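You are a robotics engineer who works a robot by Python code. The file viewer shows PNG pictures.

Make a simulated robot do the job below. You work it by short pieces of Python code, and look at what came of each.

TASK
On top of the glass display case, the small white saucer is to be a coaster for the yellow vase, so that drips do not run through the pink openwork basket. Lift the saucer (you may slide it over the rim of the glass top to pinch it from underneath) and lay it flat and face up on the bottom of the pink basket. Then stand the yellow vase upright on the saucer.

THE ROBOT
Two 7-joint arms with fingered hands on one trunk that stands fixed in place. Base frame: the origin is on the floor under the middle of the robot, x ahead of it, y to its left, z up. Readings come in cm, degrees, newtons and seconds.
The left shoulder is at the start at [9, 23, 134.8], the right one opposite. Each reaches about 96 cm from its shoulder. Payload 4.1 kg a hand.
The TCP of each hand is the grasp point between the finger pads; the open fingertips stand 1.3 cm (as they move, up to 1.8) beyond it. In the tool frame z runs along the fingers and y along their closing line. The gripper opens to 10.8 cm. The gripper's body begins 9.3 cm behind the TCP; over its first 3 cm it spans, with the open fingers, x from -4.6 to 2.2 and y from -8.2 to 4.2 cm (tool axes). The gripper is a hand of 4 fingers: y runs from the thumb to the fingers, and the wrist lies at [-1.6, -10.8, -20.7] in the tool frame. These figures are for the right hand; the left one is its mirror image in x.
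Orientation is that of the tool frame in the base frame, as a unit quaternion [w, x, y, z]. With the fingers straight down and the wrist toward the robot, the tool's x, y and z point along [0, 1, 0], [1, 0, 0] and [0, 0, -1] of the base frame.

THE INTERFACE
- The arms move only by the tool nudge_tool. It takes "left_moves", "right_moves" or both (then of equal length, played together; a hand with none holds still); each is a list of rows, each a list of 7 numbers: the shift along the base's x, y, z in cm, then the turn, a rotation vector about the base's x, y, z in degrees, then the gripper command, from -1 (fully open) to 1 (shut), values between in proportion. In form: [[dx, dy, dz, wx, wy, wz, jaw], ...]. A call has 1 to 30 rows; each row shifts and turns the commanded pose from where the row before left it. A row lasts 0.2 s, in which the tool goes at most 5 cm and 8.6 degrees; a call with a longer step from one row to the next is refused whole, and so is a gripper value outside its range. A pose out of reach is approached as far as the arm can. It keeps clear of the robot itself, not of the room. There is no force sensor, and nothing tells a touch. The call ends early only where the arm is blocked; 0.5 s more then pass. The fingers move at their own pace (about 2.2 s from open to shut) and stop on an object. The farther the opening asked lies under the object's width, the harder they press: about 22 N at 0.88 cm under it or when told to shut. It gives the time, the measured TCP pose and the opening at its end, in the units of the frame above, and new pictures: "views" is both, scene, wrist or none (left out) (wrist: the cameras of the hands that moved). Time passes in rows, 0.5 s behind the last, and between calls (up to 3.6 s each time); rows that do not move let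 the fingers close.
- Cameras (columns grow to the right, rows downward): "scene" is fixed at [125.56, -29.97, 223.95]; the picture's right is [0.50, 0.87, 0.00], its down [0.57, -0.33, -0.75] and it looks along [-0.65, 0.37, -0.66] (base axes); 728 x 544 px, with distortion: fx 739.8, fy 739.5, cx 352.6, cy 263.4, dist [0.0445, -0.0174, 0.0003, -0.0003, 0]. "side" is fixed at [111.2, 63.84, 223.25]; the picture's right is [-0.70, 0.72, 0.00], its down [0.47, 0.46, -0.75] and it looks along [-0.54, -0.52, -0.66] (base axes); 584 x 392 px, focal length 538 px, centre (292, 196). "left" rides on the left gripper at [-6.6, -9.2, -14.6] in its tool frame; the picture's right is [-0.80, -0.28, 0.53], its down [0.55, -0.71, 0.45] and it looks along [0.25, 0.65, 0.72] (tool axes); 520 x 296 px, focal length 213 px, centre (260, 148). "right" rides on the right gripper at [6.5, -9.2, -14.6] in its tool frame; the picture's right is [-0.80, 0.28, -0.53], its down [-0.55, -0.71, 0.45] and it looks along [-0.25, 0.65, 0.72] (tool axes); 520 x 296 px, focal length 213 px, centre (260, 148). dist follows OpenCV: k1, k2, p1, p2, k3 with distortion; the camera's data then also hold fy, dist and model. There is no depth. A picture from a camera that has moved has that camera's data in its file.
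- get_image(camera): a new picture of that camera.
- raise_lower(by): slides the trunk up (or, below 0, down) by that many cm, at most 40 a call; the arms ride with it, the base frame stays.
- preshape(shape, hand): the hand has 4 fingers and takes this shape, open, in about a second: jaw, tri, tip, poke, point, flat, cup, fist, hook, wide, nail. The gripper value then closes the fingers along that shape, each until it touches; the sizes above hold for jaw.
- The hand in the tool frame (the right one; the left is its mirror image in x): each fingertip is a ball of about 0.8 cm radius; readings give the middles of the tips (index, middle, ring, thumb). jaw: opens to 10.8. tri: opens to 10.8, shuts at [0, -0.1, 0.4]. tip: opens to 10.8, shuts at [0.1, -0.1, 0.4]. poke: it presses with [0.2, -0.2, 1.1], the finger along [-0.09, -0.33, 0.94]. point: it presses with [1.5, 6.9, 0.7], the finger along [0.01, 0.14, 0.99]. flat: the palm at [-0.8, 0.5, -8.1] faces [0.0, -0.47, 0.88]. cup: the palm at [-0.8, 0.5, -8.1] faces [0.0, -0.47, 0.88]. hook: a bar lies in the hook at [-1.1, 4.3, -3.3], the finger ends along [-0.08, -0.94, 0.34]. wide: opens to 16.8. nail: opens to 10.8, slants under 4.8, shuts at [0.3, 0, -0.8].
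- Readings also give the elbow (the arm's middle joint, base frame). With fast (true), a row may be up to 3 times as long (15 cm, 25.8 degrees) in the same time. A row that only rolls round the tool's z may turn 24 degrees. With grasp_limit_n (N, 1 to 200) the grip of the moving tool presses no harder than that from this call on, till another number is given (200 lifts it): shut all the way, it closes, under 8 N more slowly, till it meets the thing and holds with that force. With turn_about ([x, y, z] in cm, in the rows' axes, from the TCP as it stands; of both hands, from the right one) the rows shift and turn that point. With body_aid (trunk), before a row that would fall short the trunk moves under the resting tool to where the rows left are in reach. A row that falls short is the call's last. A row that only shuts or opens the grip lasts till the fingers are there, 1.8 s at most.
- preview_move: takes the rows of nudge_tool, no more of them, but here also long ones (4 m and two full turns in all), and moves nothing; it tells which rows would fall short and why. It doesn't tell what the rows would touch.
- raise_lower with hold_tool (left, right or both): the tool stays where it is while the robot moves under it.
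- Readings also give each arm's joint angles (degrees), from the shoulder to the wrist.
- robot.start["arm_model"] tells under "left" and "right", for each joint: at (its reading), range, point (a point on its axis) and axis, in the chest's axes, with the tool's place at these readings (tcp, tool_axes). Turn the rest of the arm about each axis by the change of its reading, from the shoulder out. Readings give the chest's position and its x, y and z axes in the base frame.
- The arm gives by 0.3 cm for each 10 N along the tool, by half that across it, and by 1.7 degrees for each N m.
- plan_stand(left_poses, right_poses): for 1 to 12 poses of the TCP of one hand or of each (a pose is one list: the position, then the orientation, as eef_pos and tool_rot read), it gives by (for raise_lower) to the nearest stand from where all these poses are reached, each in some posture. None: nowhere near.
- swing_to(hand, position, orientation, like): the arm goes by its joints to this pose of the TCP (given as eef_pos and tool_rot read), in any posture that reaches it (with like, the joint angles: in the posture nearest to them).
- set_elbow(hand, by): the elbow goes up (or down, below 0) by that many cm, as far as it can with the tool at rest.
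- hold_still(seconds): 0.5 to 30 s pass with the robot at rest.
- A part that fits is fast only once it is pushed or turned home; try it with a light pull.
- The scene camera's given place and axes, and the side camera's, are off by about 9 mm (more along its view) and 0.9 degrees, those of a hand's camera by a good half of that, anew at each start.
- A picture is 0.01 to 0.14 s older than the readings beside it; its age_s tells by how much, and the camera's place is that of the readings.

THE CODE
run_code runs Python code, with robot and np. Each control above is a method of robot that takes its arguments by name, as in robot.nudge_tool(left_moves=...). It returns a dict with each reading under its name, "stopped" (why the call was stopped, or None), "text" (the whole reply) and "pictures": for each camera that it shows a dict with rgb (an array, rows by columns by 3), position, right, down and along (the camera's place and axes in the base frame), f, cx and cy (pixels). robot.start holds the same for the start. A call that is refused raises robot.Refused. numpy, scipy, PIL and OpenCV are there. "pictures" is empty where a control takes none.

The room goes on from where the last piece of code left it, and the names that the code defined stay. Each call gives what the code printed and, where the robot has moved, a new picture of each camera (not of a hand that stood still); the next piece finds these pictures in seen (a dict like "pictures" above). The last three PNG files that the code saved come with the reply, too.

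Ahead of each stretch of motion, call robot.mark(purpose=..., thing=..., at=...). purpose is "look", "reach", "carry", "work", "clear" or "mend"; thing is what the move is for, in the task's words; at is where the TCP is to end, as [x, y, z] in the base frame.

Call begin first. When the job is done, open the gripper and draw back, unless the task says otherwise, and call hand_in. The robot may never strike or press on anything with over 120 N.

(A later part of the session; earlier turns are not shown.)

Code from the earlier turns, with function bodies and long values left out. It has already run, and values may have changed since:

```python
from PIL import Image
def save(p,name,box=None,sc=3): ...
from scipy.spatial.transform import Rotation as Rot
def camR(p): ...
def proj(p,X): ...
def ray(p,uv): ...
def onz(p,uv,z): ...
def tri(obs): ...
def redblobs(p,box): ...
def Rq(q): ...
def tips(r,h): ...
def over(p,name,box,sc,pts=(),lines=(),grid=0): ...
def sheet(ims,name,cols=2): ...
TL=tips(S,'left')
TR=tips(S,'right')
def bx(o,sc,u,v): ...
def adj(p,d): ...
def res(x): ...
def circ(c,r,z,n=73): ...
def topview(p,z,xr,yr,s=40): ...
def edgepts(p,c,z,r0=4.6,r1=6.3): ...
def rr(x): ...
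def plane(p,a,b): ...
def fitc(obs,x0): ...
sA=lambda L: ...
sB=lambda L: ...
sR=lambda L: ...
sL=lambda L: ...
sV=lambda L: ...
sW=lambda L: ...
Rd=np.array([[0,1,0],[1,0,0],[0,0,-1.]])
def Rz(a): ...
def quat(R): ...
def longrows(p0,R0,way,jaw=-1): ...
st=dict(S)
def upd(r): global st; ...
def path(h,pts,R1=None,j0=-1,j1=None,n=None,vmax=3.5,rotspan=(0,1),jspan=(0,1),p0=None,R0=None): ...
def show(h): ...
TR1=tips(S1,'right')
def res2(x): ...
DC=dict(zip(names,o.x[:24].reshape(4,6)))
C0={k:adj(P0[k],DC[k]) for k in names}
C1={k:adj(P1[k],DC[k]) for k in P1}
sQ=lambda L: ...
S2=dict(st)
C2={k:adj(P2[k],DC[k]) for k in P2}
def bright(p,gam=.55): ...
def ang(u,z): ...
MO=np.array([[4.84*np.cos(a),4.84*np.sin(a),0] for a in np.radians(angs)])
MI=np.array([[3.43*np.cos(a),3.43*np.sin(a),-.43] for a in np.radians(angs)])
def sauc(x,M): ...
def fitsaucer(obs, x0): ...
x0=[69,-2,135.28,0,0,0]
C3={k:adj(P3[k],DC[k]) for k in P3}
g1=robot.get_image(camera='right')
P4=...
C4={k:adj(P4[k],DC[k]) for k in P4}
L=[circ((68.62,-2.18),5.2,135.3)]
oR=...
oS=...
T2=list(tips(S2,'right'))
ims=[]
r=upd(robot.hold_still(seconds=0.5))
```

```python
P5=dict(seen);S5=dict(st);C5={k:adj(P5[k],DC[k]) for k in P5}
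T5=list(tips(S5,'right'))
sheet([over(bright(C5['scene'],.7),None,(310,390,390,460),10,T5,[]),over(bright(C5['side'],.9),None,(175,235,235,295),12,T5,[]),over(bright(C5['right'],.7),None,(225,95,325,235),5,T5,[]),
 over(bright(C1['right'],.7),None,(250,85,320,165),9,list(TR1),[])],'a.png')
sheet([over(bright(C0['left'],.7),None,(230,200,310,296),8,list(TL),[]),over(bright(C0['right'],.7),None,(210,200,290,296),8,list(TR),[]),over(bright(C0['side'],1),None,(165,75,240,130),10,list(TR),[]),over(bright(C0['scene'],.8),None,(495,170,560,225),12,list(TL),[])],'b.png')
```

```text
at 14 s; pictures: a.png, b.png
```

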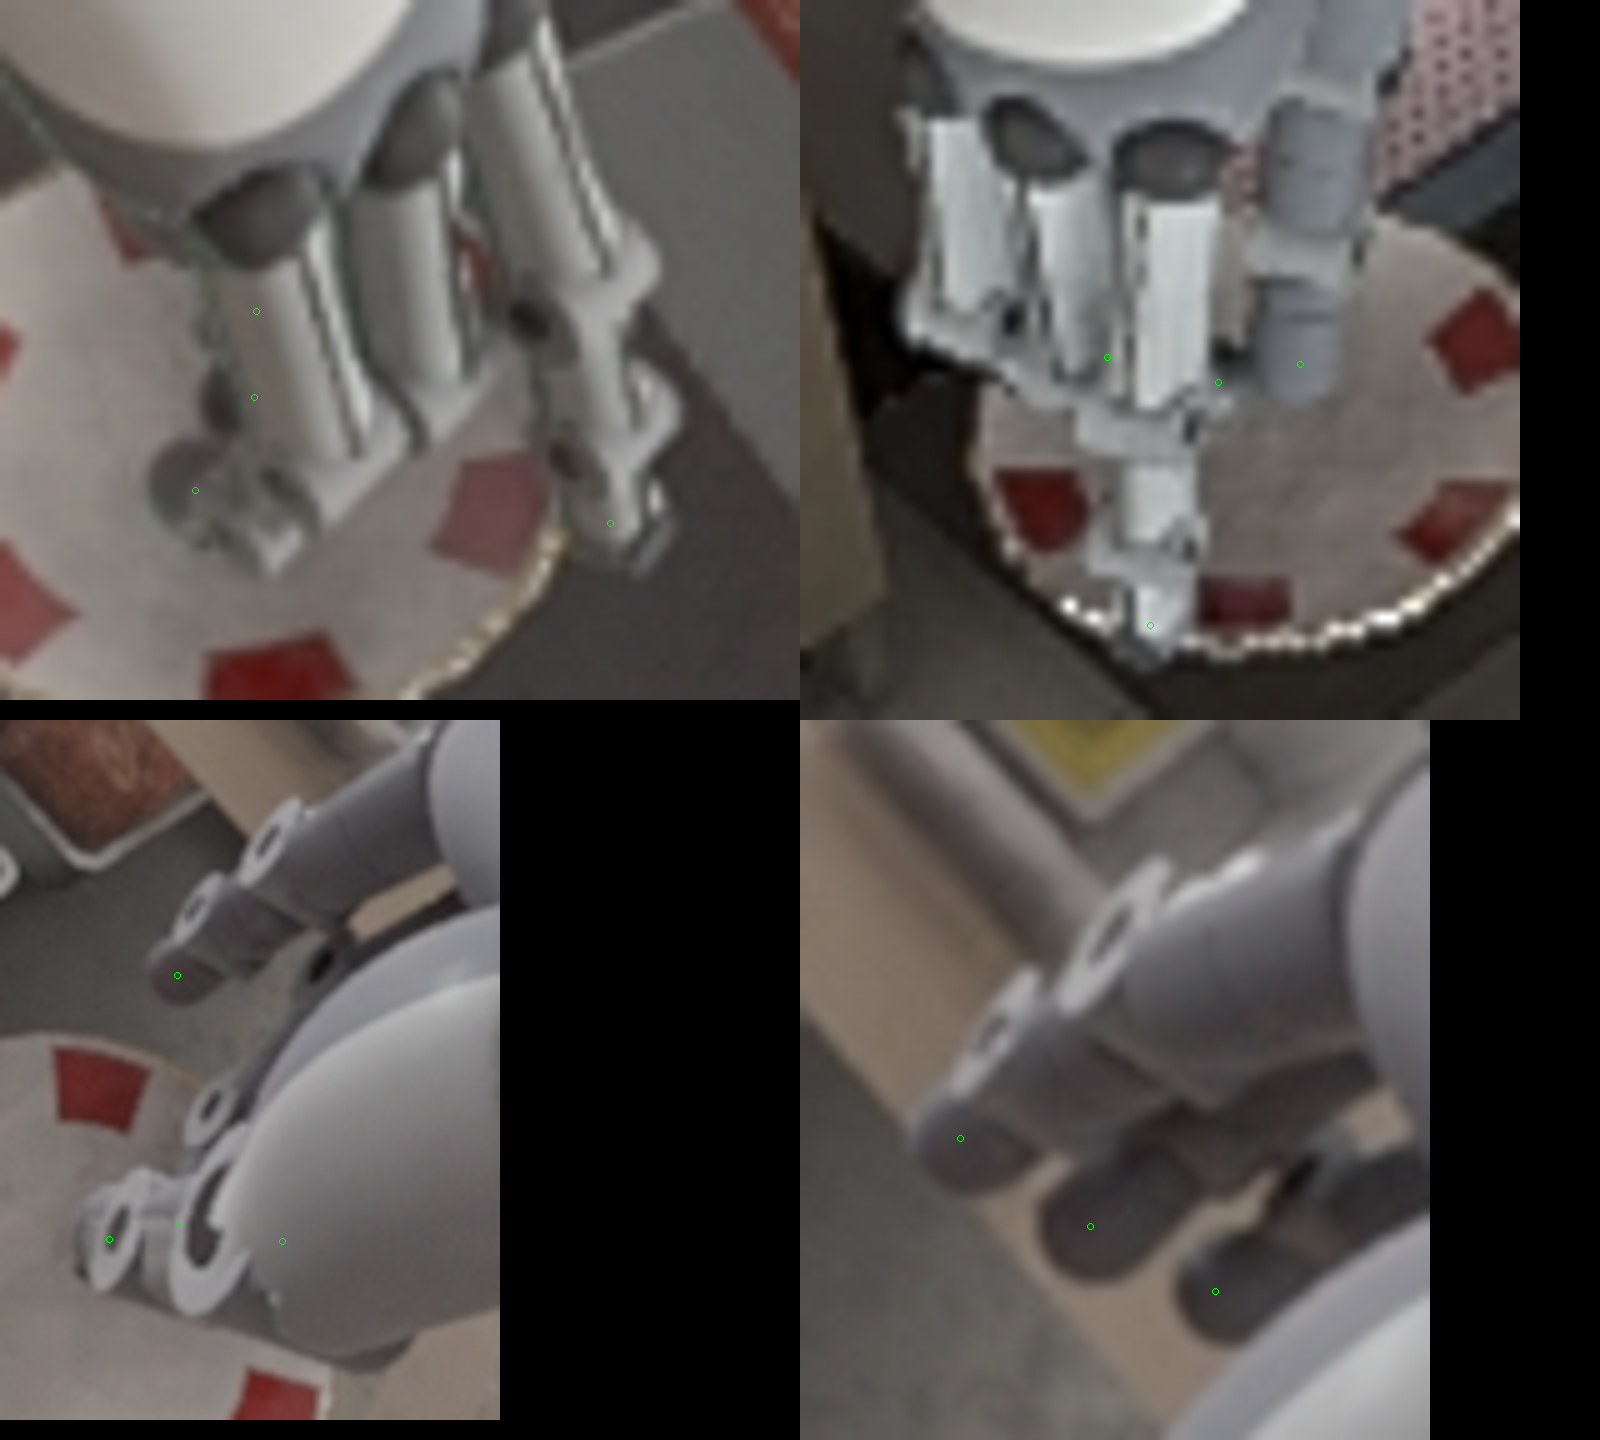

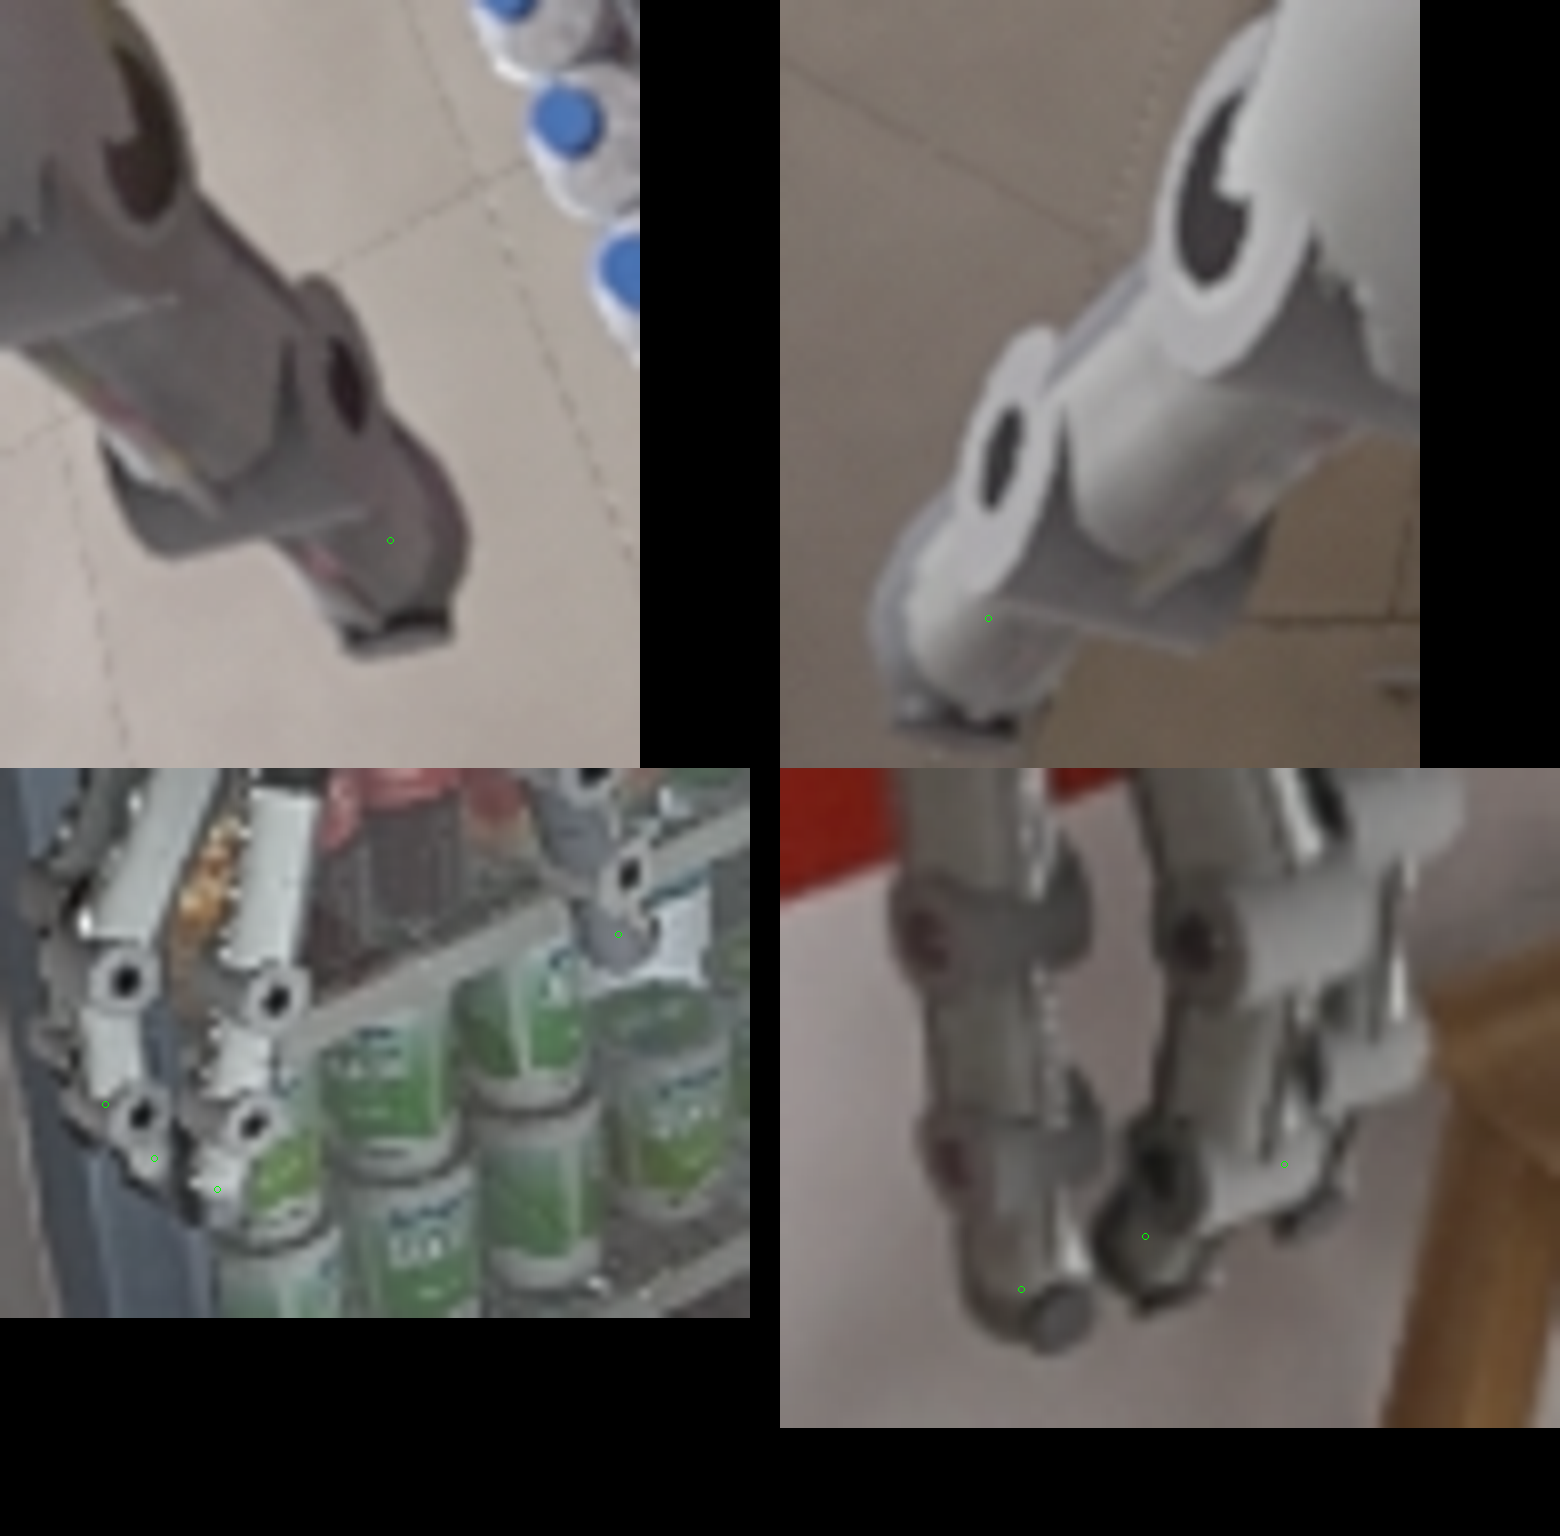

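```python
sc1=np.array([68.36,-1.99])
Rg=Rz(20)@Rd@Rot.from_euler('xy',[-1.0,4.5],degrees=True).as_matrix()
g=np.r_[sc1,134.95]-Rg@np.array([-0.87,0.03,0]); g[2]=134.95
print(g, (g+np.array([[0.9,5.9,.5],[-1,5.9,.43],[-2.8,5.9,0],[-.72,-5.95,.21]])@Rg.T))
robot.mark(purpose='mend',thing='small white saucer',at=[float(a) for a in g])
r=upd(robot.nudge_tool(right_moves=[[0,0,0,0,0,0,-0.37]],grasp_limit_n=10));show('right')
if st['right_opening']>11.1 and st['right_fingertips'][1][1]>6.3:
    rows=path('right',[[g[0],g[1],136.5],g],Rg,j0=-0.37,n=6,rotspan=(0,.5))+[[0,0,0,0,0,0,-0.37]]
    r=upd(robot.nudge_tool(right_moves=rows,views='both'));show('right')
```

```text
[ 68.04  -1.19 134.95] [[ 73.27   1.71 134.62]
 [ 73.92  -0.08 134.55]
 [ 74.54  -1.8  134.83]
 [ 62.69  -3.87 134.58]]
right t 16.1 pos [68.63, -1.2, 137.36] rot [-0.006, 0.573, 0.819, 0.013] open 11.45 stopped None
 tips tool [[0.81, 6.23, 0.28], [-1.01, 6.49, 0.17], [-2.81, 6.54, -0.19], [-0.8, -6.42, 0.06]]
 tips base [[74.21, 1.7, 137.19], [75.07, 0.08, 137.26], [75.74, -1.6, 137.57], [62.87, -4.15, 137.19]]
 joints [117.3, 49.8, -87.9, 98.7, 90.7, -62.6, 59.0] elbow [39.13, -35.23, 155.29] chest [0.49, 0.21, 131.9]
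right t 18.3 pos [68.02, -1.27, 135.04] rot [-0.028, 0.574, 0.818, 0.03] open 11.47 stopped None
 tips tool [[0.81, 6.23, 0.28], [-1.01, 6.49, 0.17], [-2.81, 6.54, -0.19], [-0.8, -6.42, 0.06]]
 tips base [[73.6, 1.63, 134.93], [74.46, 0.0, 134.9], [75.13, -1.7, 135.11], [62.25, -4.19, 134.81]]
 joints [115.1, 51.5, -88.7, 102.3, 88.7, -58.8, 62.5] elbow [39.32, -37.07, 153.97] chest [0.46, 0.16, 131.91]
at 18 s; pictures: scene, right, side
```

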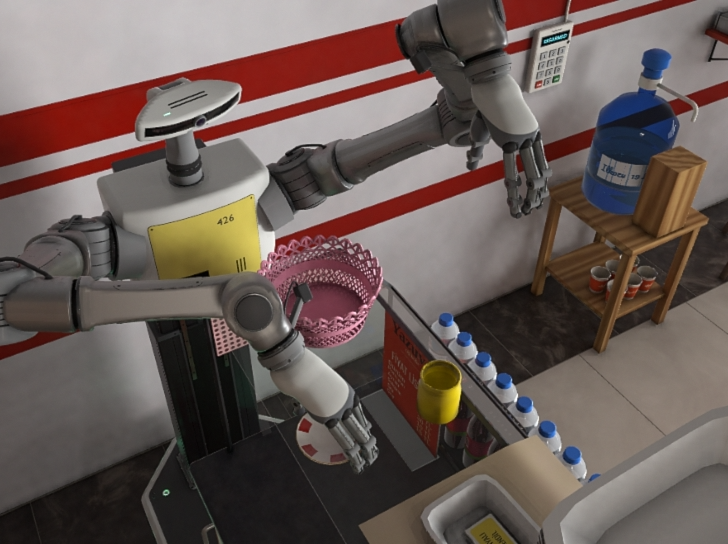

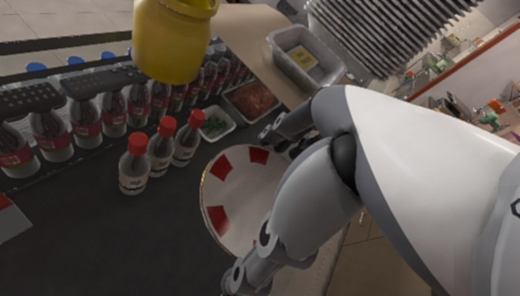

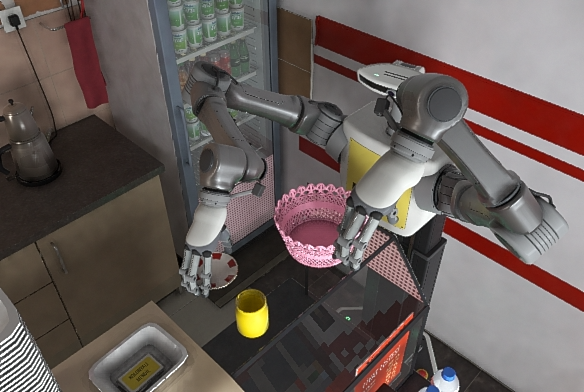

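```python
P6=dict(seen);S6=dict(st);C6={k:adj(P6[k],DC[k]) for k in P6}
print(quat(Rg),np.degrees(Rot.from_matrix(Rg.T@Rq(st['right_tool_rot'])).as_rotvec()))
T=list(tips(st,'right'));L=[circ(sc1,5.2,135.35)]
over(bright(C6['right'],.7),'a.png',(180,100,340,296),6,T,L)
sheet([over(bright(C6['scene'],.7),None,(280,385,390,485),8,T,L),over(C6['side'],None,(170,230,245,305),11,T,L)],'b.png')
```

```text
[np.float64(-0.027157057591537984), np.float64(0.5733930497829093), np.float64(0.8182928324615313), np.float64(0.029660496046230316)] [0.02 0.1  0.08]
at 18 s; pictures: a.png, b.png
```

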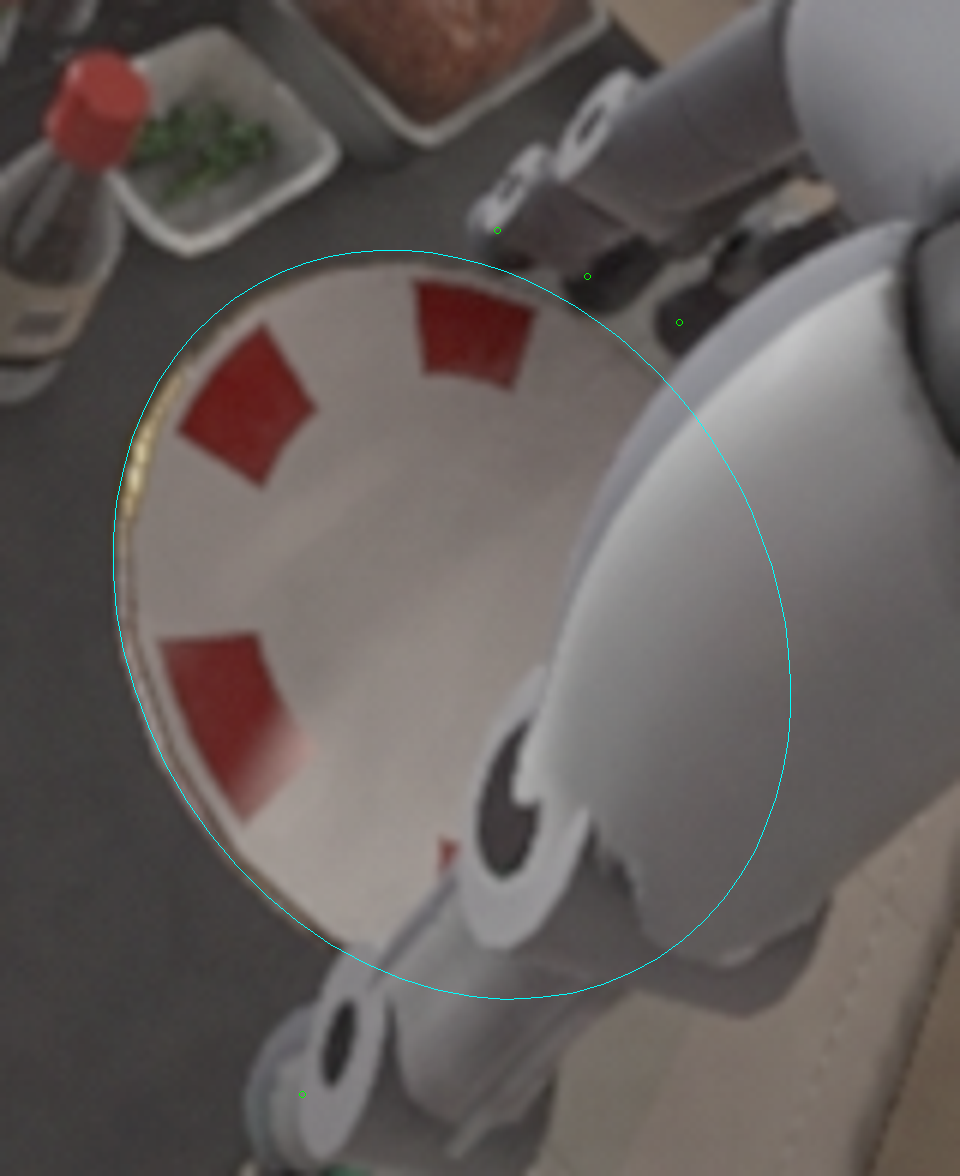

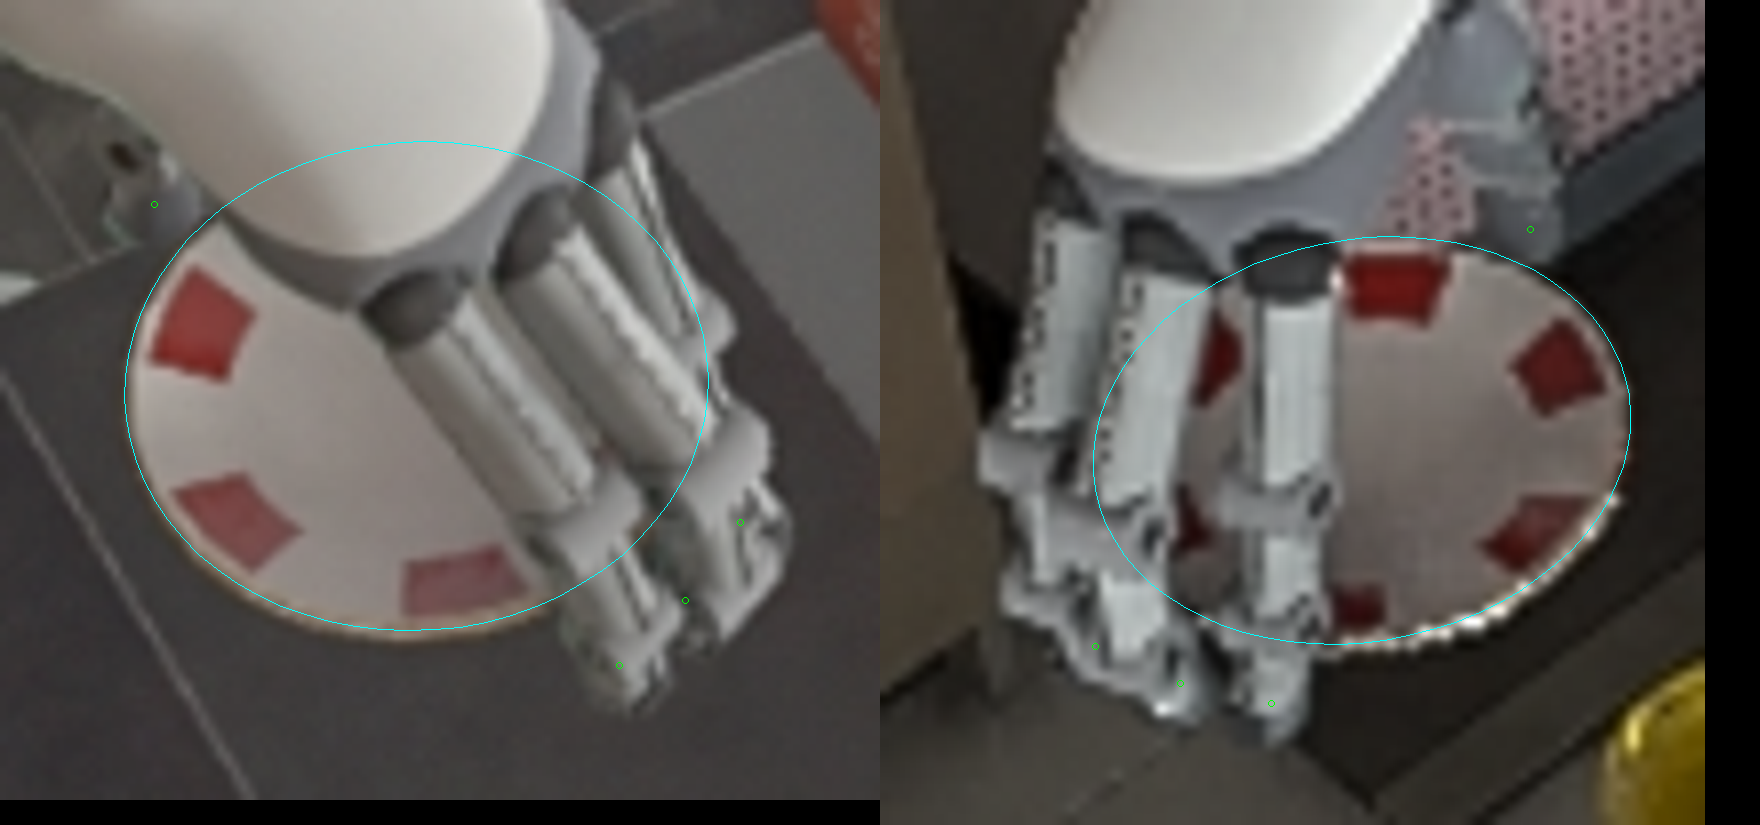

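```python
r=upd(robot.nudge_tool(right_moves=[[0,0,0,0,0,0,1]]*3,grasp_limit_n=10,views='both'));show('right')
P7=r['pictures'];S7=dict(st);C7={k:adj(P7[k],DC[k]) for k in P7}
T=list(tips(st,'right'));L=[circ(sc1,5.2,135.2)]
over(bright(C7['right'],.7),'a.png',(180,100,340,296),6,T,L)
C7['side']=adj(robot.get_image(camera='side')['pictures']['side'],DC['side'])
sheet([over(bright(C7['scene'],.7),None,(280,385,390,485),8,T,L),over(C7['side'],None,(170,230,245,305),11,T,L)],'b.png')
```

```text
right t 19.8 pos [68.22, -1.24, 135.11] rot [-0.026, 0.573, 0.818, 0.033] open 10.69 stopped None
 tips tool [[0.95, 5.99, 0.44], [-0.99, 5.91, 0.45], [-2.8, 5.1, -0.04], [-0.79, -6.19, 0.26]]
 tips base [[73.52, 1.73, 134.89], [74.11, -0.12, 134.73], [73.97, -2.13, 135.05], [62.67, -4.07, 134.64]]
 joints [115.1, 51.6, -88.7, 102.4, 88.3, -58.6, 62.6] elbow [39.19, -36.69, 154.16] chest [0.46, 0.18, 131.91]
at 20 s; pictures: scene, right, side, a.png, b.png
```

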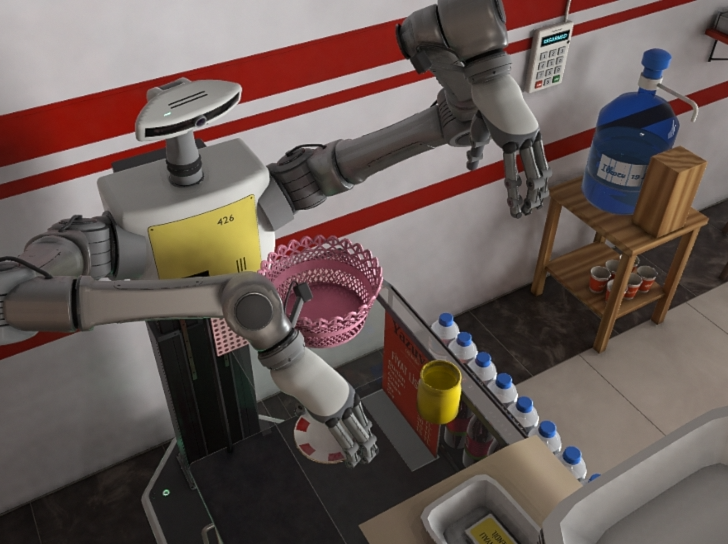

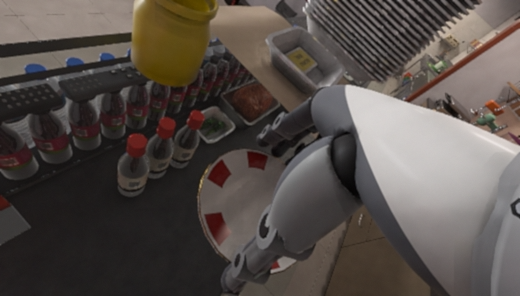

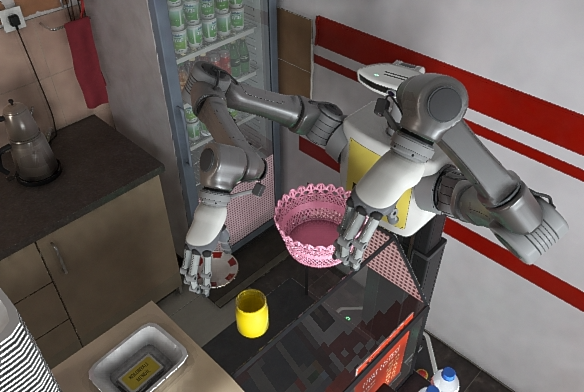

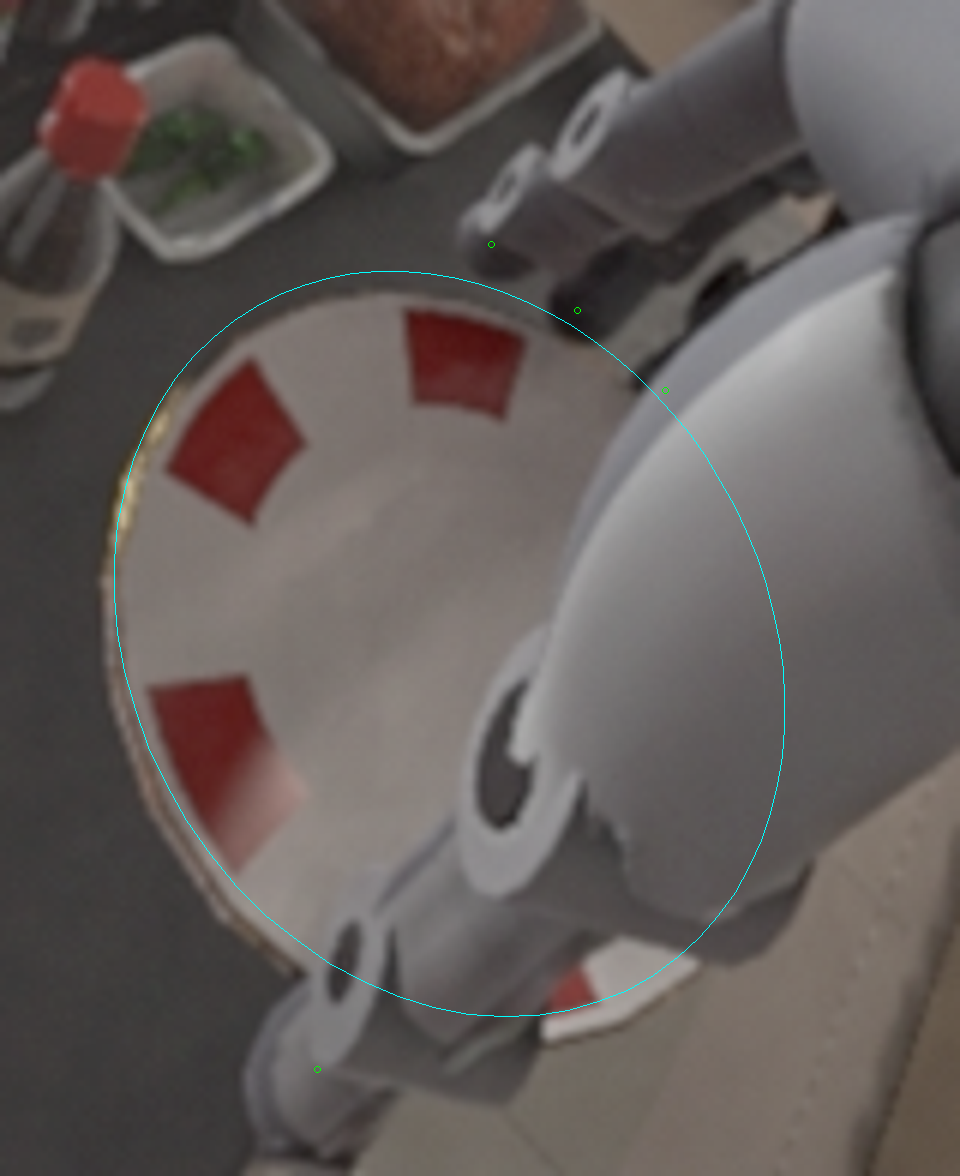

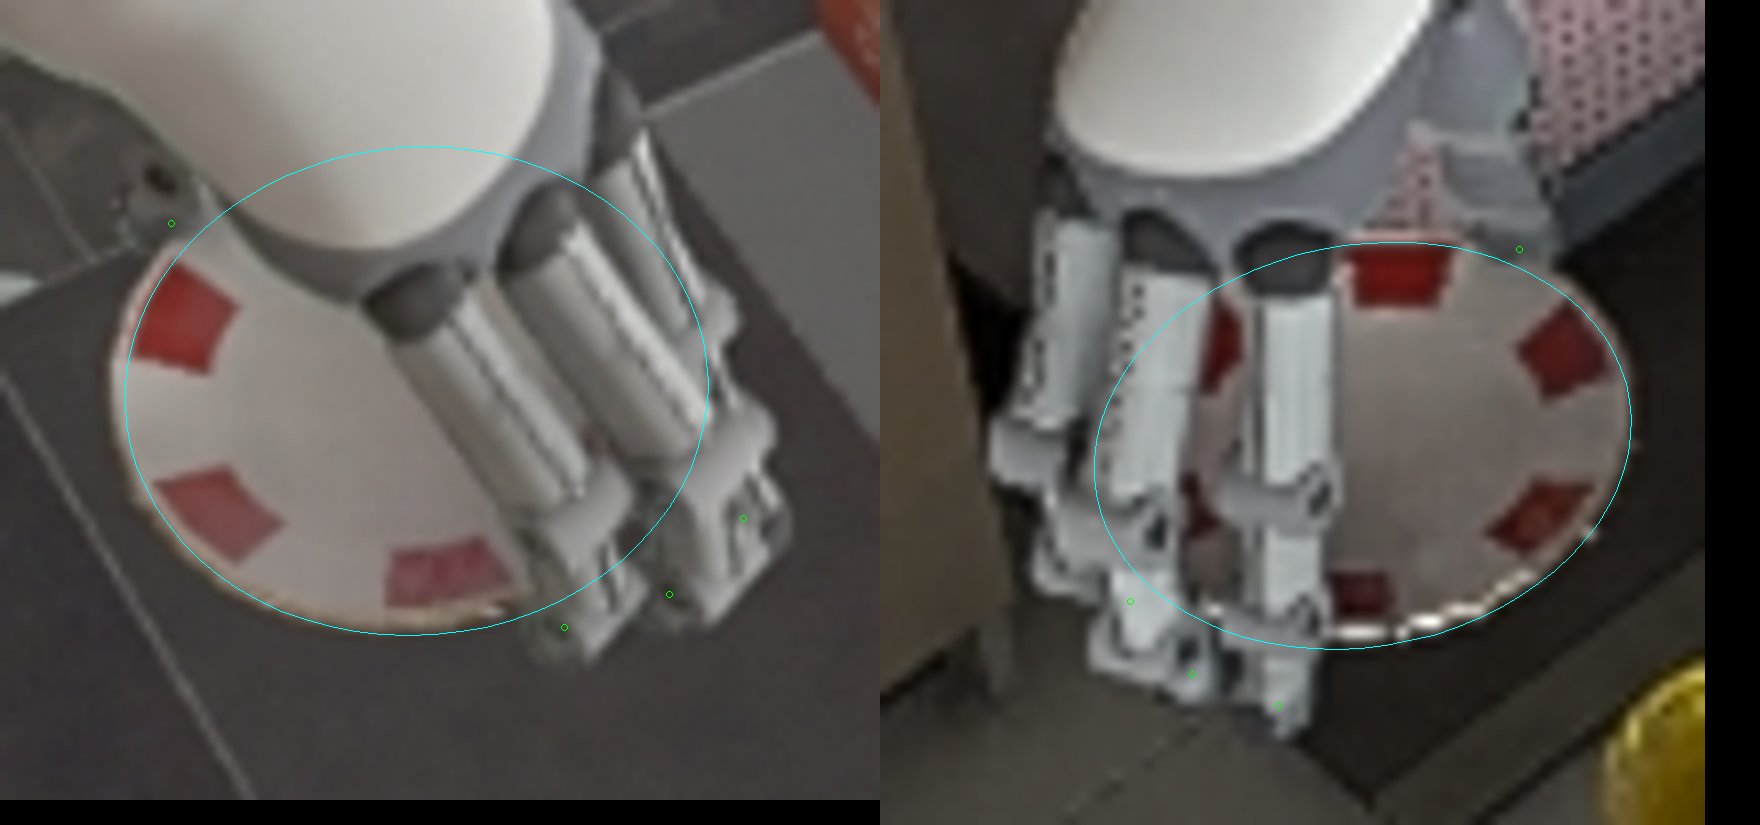

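```python
P8={k:robot.get_image(camera=k)['pictures'][k] for k in ('right','scene','side')}
C8={k:adj(P8[k],DC[k]) for k in P8}
T=list(tips(st,'right'));L=[circ((67.95,-2.25),5.2,135.2)]
over(bright(C8['right'],.7),'a.png',(180,100,340,296),6,T,L)
sheet([over(bright(C8['scene'],.7),None,(280,385,390,485),8,T,L),over(C8['side'],None,(170,230,245,305),11,T,L)],'b.png')
```

```text
at 20 s; pictures: a.png, b.png
```

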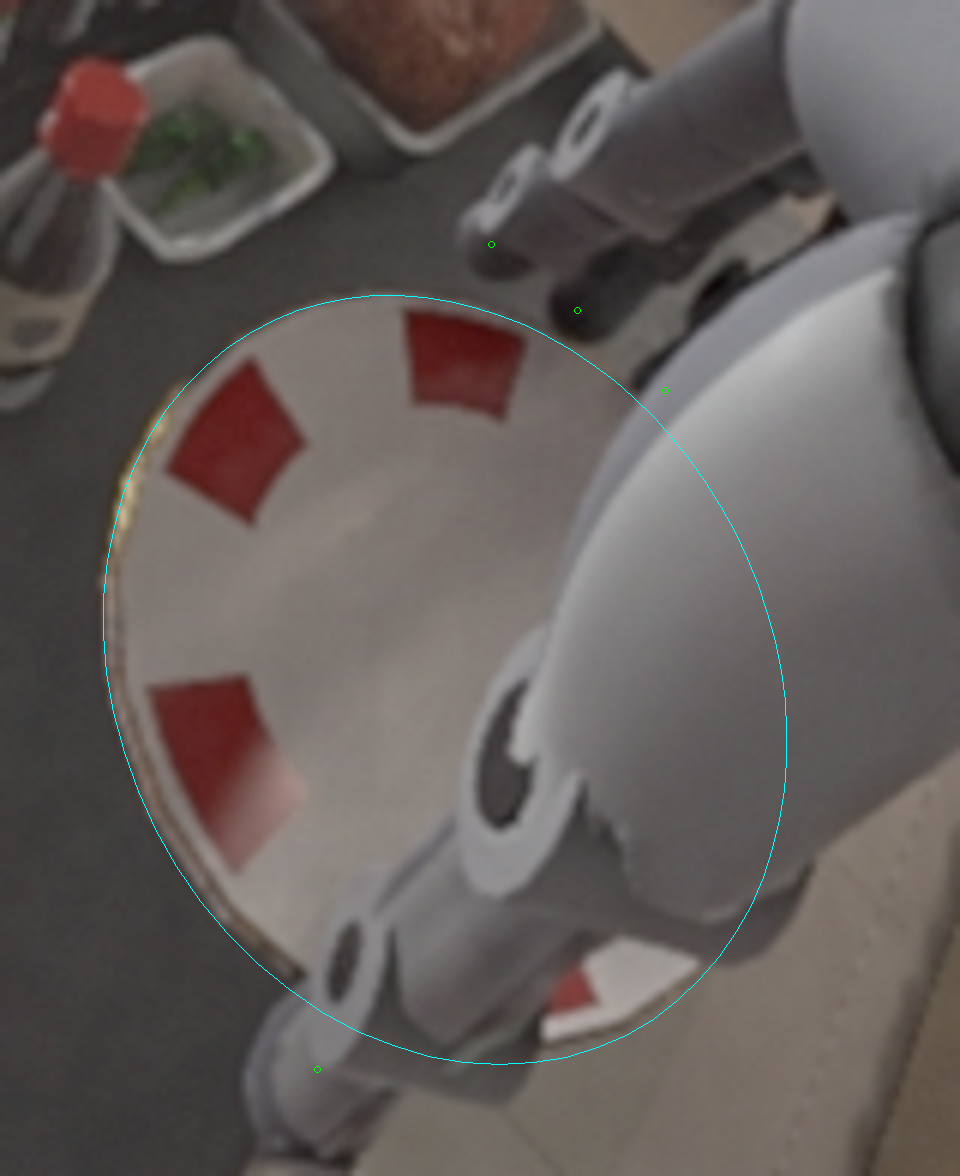

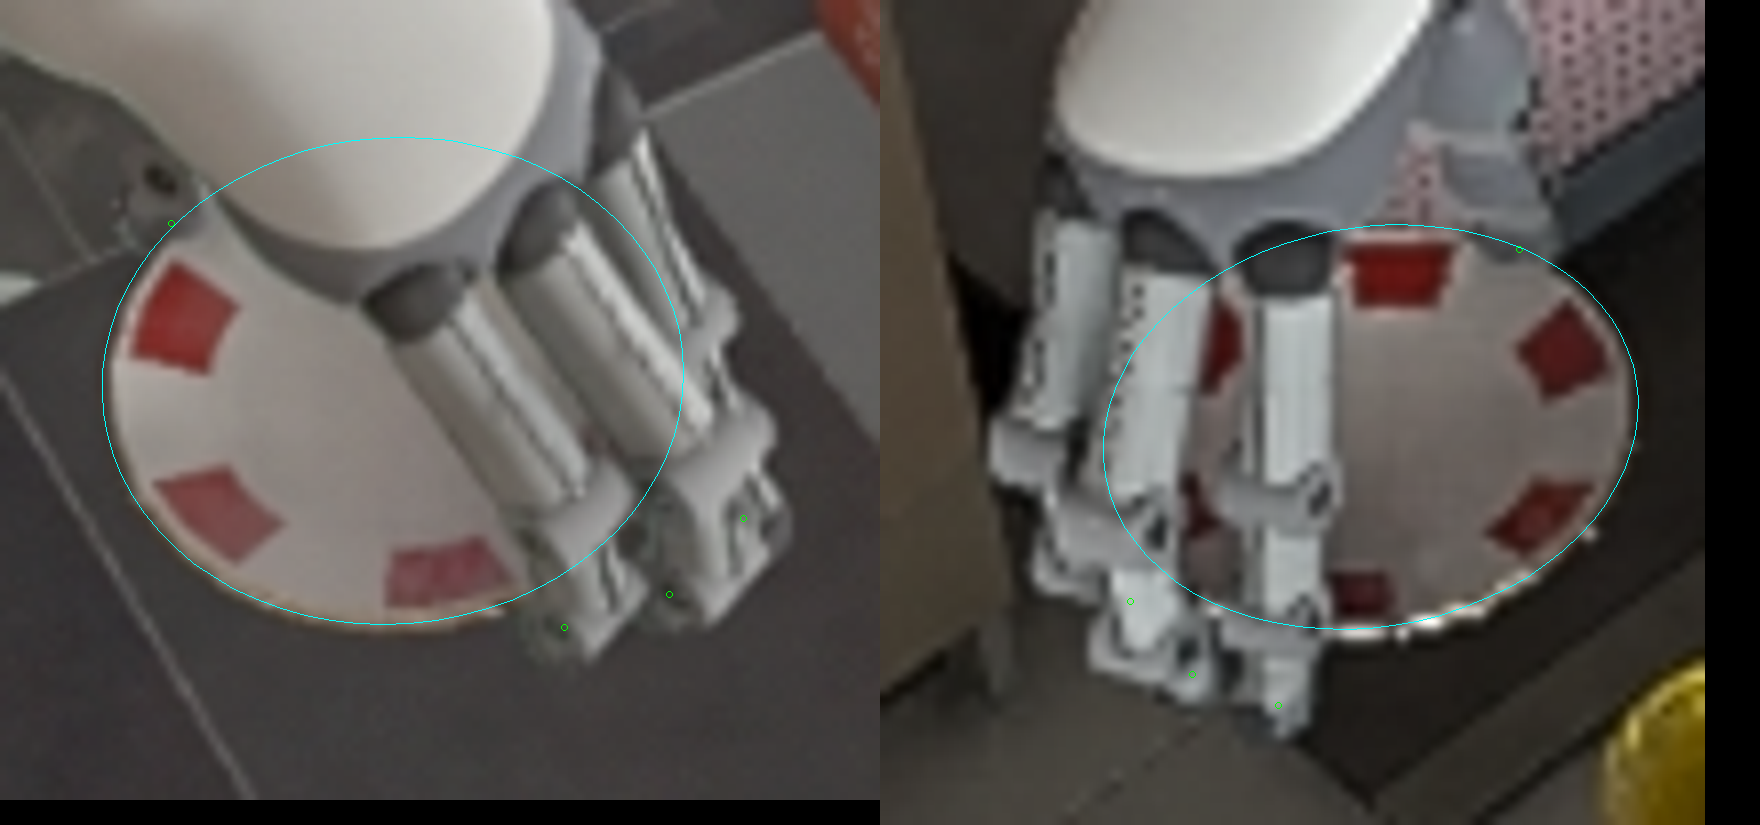

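```python
r=upd(robot.nudge_tool(right_moves=[[0,0,0.12,0,0,0,1],[0,0,0.12,0,0,0,1],[0,0,0,0,0,0,1],[0,0,0,0,0,0,1],[0,0,0,0,0,0,1]],views='both'));show('right')
def look(L,boxr=(180,100,340,296),boxs=(280,385,390,485),boxd=(170,230,245,305),h='right'):
    P={k:robot.get_image(camera=k)['pictures'][k] for k in (h,'scene','side')}
    C={k:adj(P[k],DC[k]) for k in P}; T=list(tips(st,h))
    over(bright(C[h],.7),'a.png',boxr,6,T,L)
    sheet([over(bright(C['scene'],.7),None,boxs,8,T,L),over(C['side'],None,boxd,11,T,L)],'b.png')
    return C
C9=look([circ((68.1,-2.2),5.2,135.2)])
```

```text
right t 21.3 pos [68.22, -1.23, 135.33] rot [-0.026, 0.574, 0.818, 0.031] open 10.08 stopped None
 tips tool [[0.84, 5.47, 0.55], [-0.97, 4.95, 0.41], [-2.71, 5.21, 0.03], [-0.68, -5.78, 0.34]]
 tips base [[73.07, 1.46, 134.96], [73.2, -0.43, 134.95], [74.04, -2.0, 135.2], [63.01, -3.8, 134.82]]
 joints [115.2, 51.5, -88.6, 102.1, 88.8, -58.9, 62.3] elbow [38.9, -36.51, 154.25] chest [0.42, 0.16, 131.91]
at 21 s; pictures: scene, right, side, a.png, b.png
```

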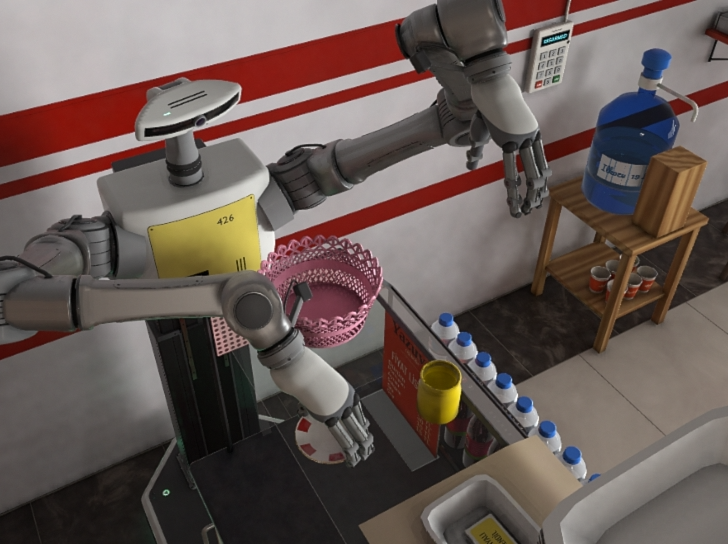

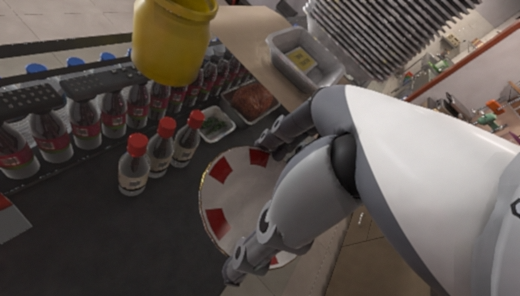

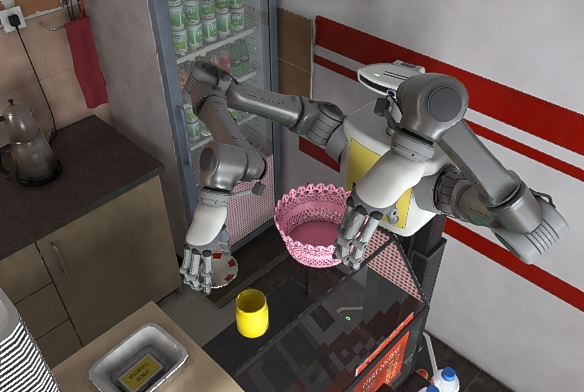

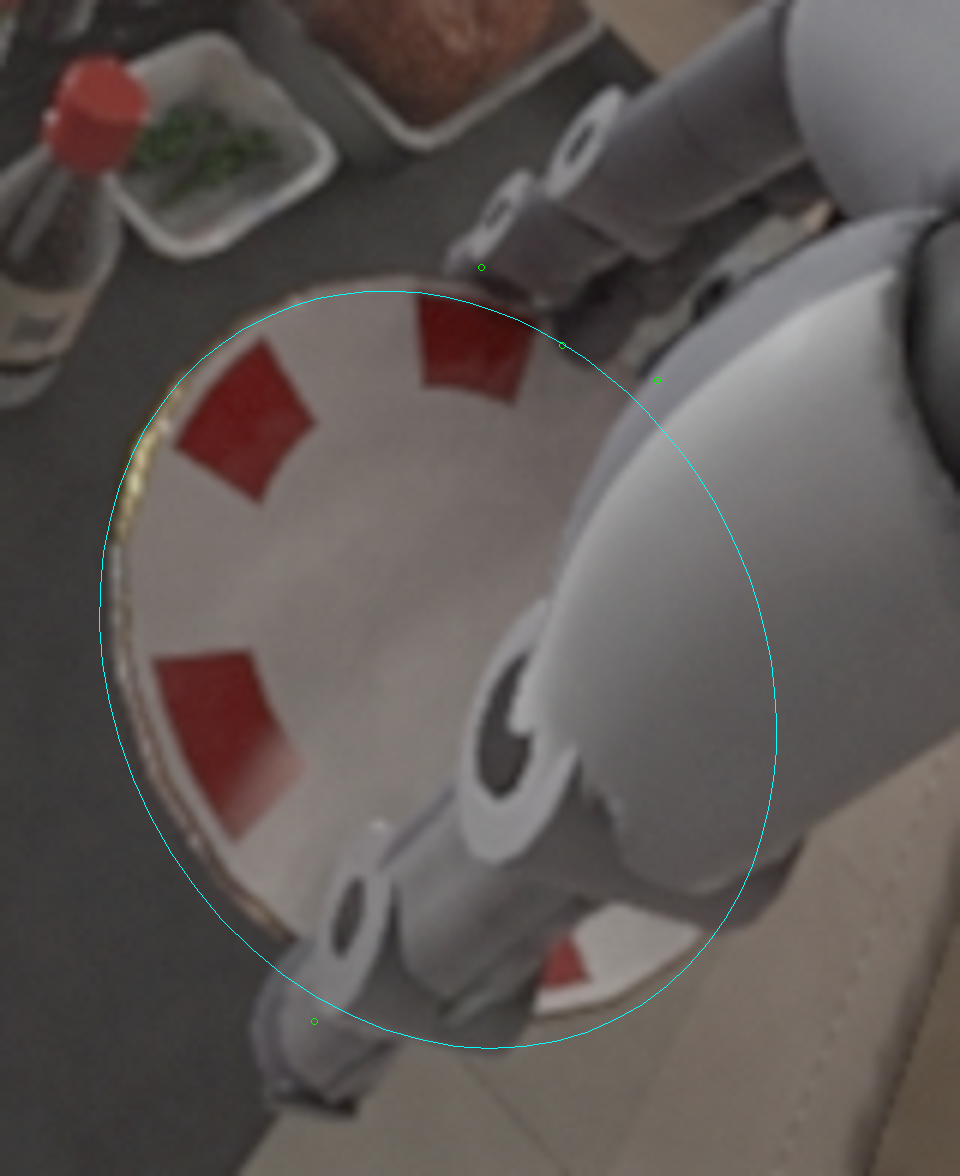

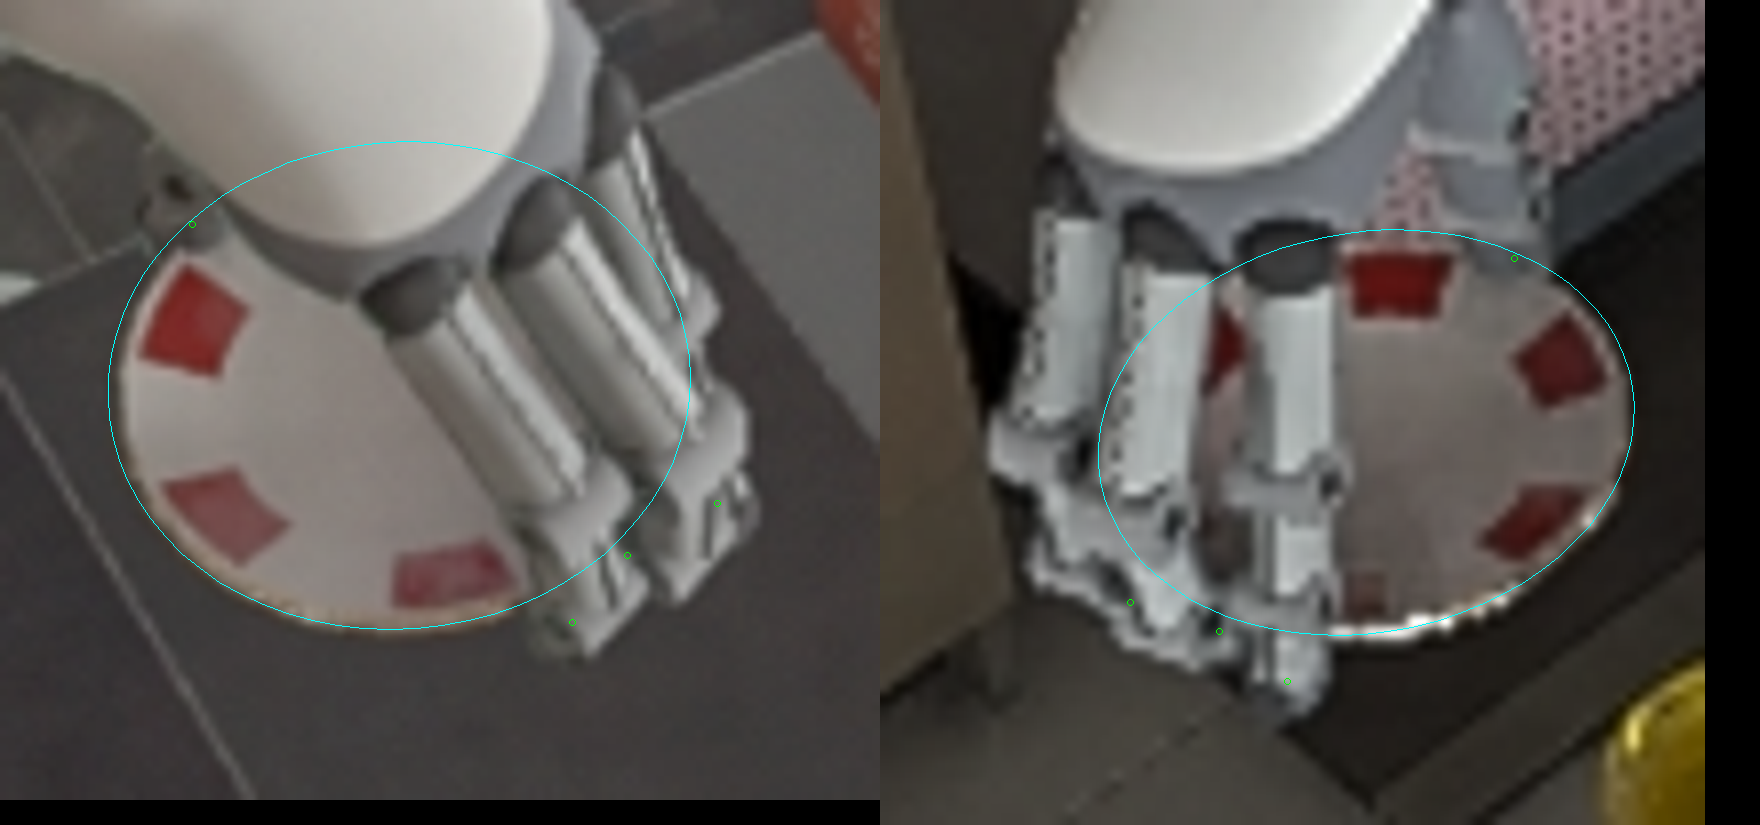

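```python
S9=dict(st)
over(bright(C9['right'],.5),'a.png',(235,115,315,185),14,list(tips(st,'right')),[])
oR=[(C9['right'],bx((180,100),6,*u),MO) for u in [(415,293),(535,320),(263,337),(175,446),(151,660),(236,843),(592,983)]]+[(C9['right'],bx((180,100),6,*u),MI) for u in [(423,385),(515,405),(317,422),(262,503),(250,651),(304,765),(572,932)]]
oS=[(C9['scene'],bx((280,385),8,*u),MO) for u in [(186,263),(139,357),(163,487),(241,566),(392,607),(520,583)]]+[(C9['scene'],bx((280,385),8,*u),MI) for u in [(249,310),(219,378),(236,467),(291,525),(395,556),(490,539)]]
for ob in (oR,oS,oR+oS):
    x,s=fitsaucer(ob,[68.3,-2,135.3,0,0,-2]);print(x,s)
    Tl=(tips(st,'right')-x[:3])@Rot.from_rotvec(np.radians(x[3:])).as_matrix()
    print('  tips r',np.linalg.norm(Tl[:,:2],axis=1),'z',Tl[:,2])
```

```text
[ 68.23  -2.16 135.61  -0.06  -0.28  -2.72] 2.1921323857171178
  tips r [6.04 5.26 5.81 5.47] z [-0.67 -0.69 -0.45 -0.77]
[ 68.55  -2.24 135.79  -0.34  -1.63  -2.06] 0.16619216139919868
  tips r [5.82 4.97 5.47 5.78] z [-0.93 -0.96 -0.74 -0.82]
[ 68.32  -2.15 135.47   0.48  -1.07  -2.31] 1.7227342698496333
  tips r [5.96 5.17 5.72 5.57] z [-0.63 -0.63 -0.38 -0.54]
at 21 s; pictures: a.png
```

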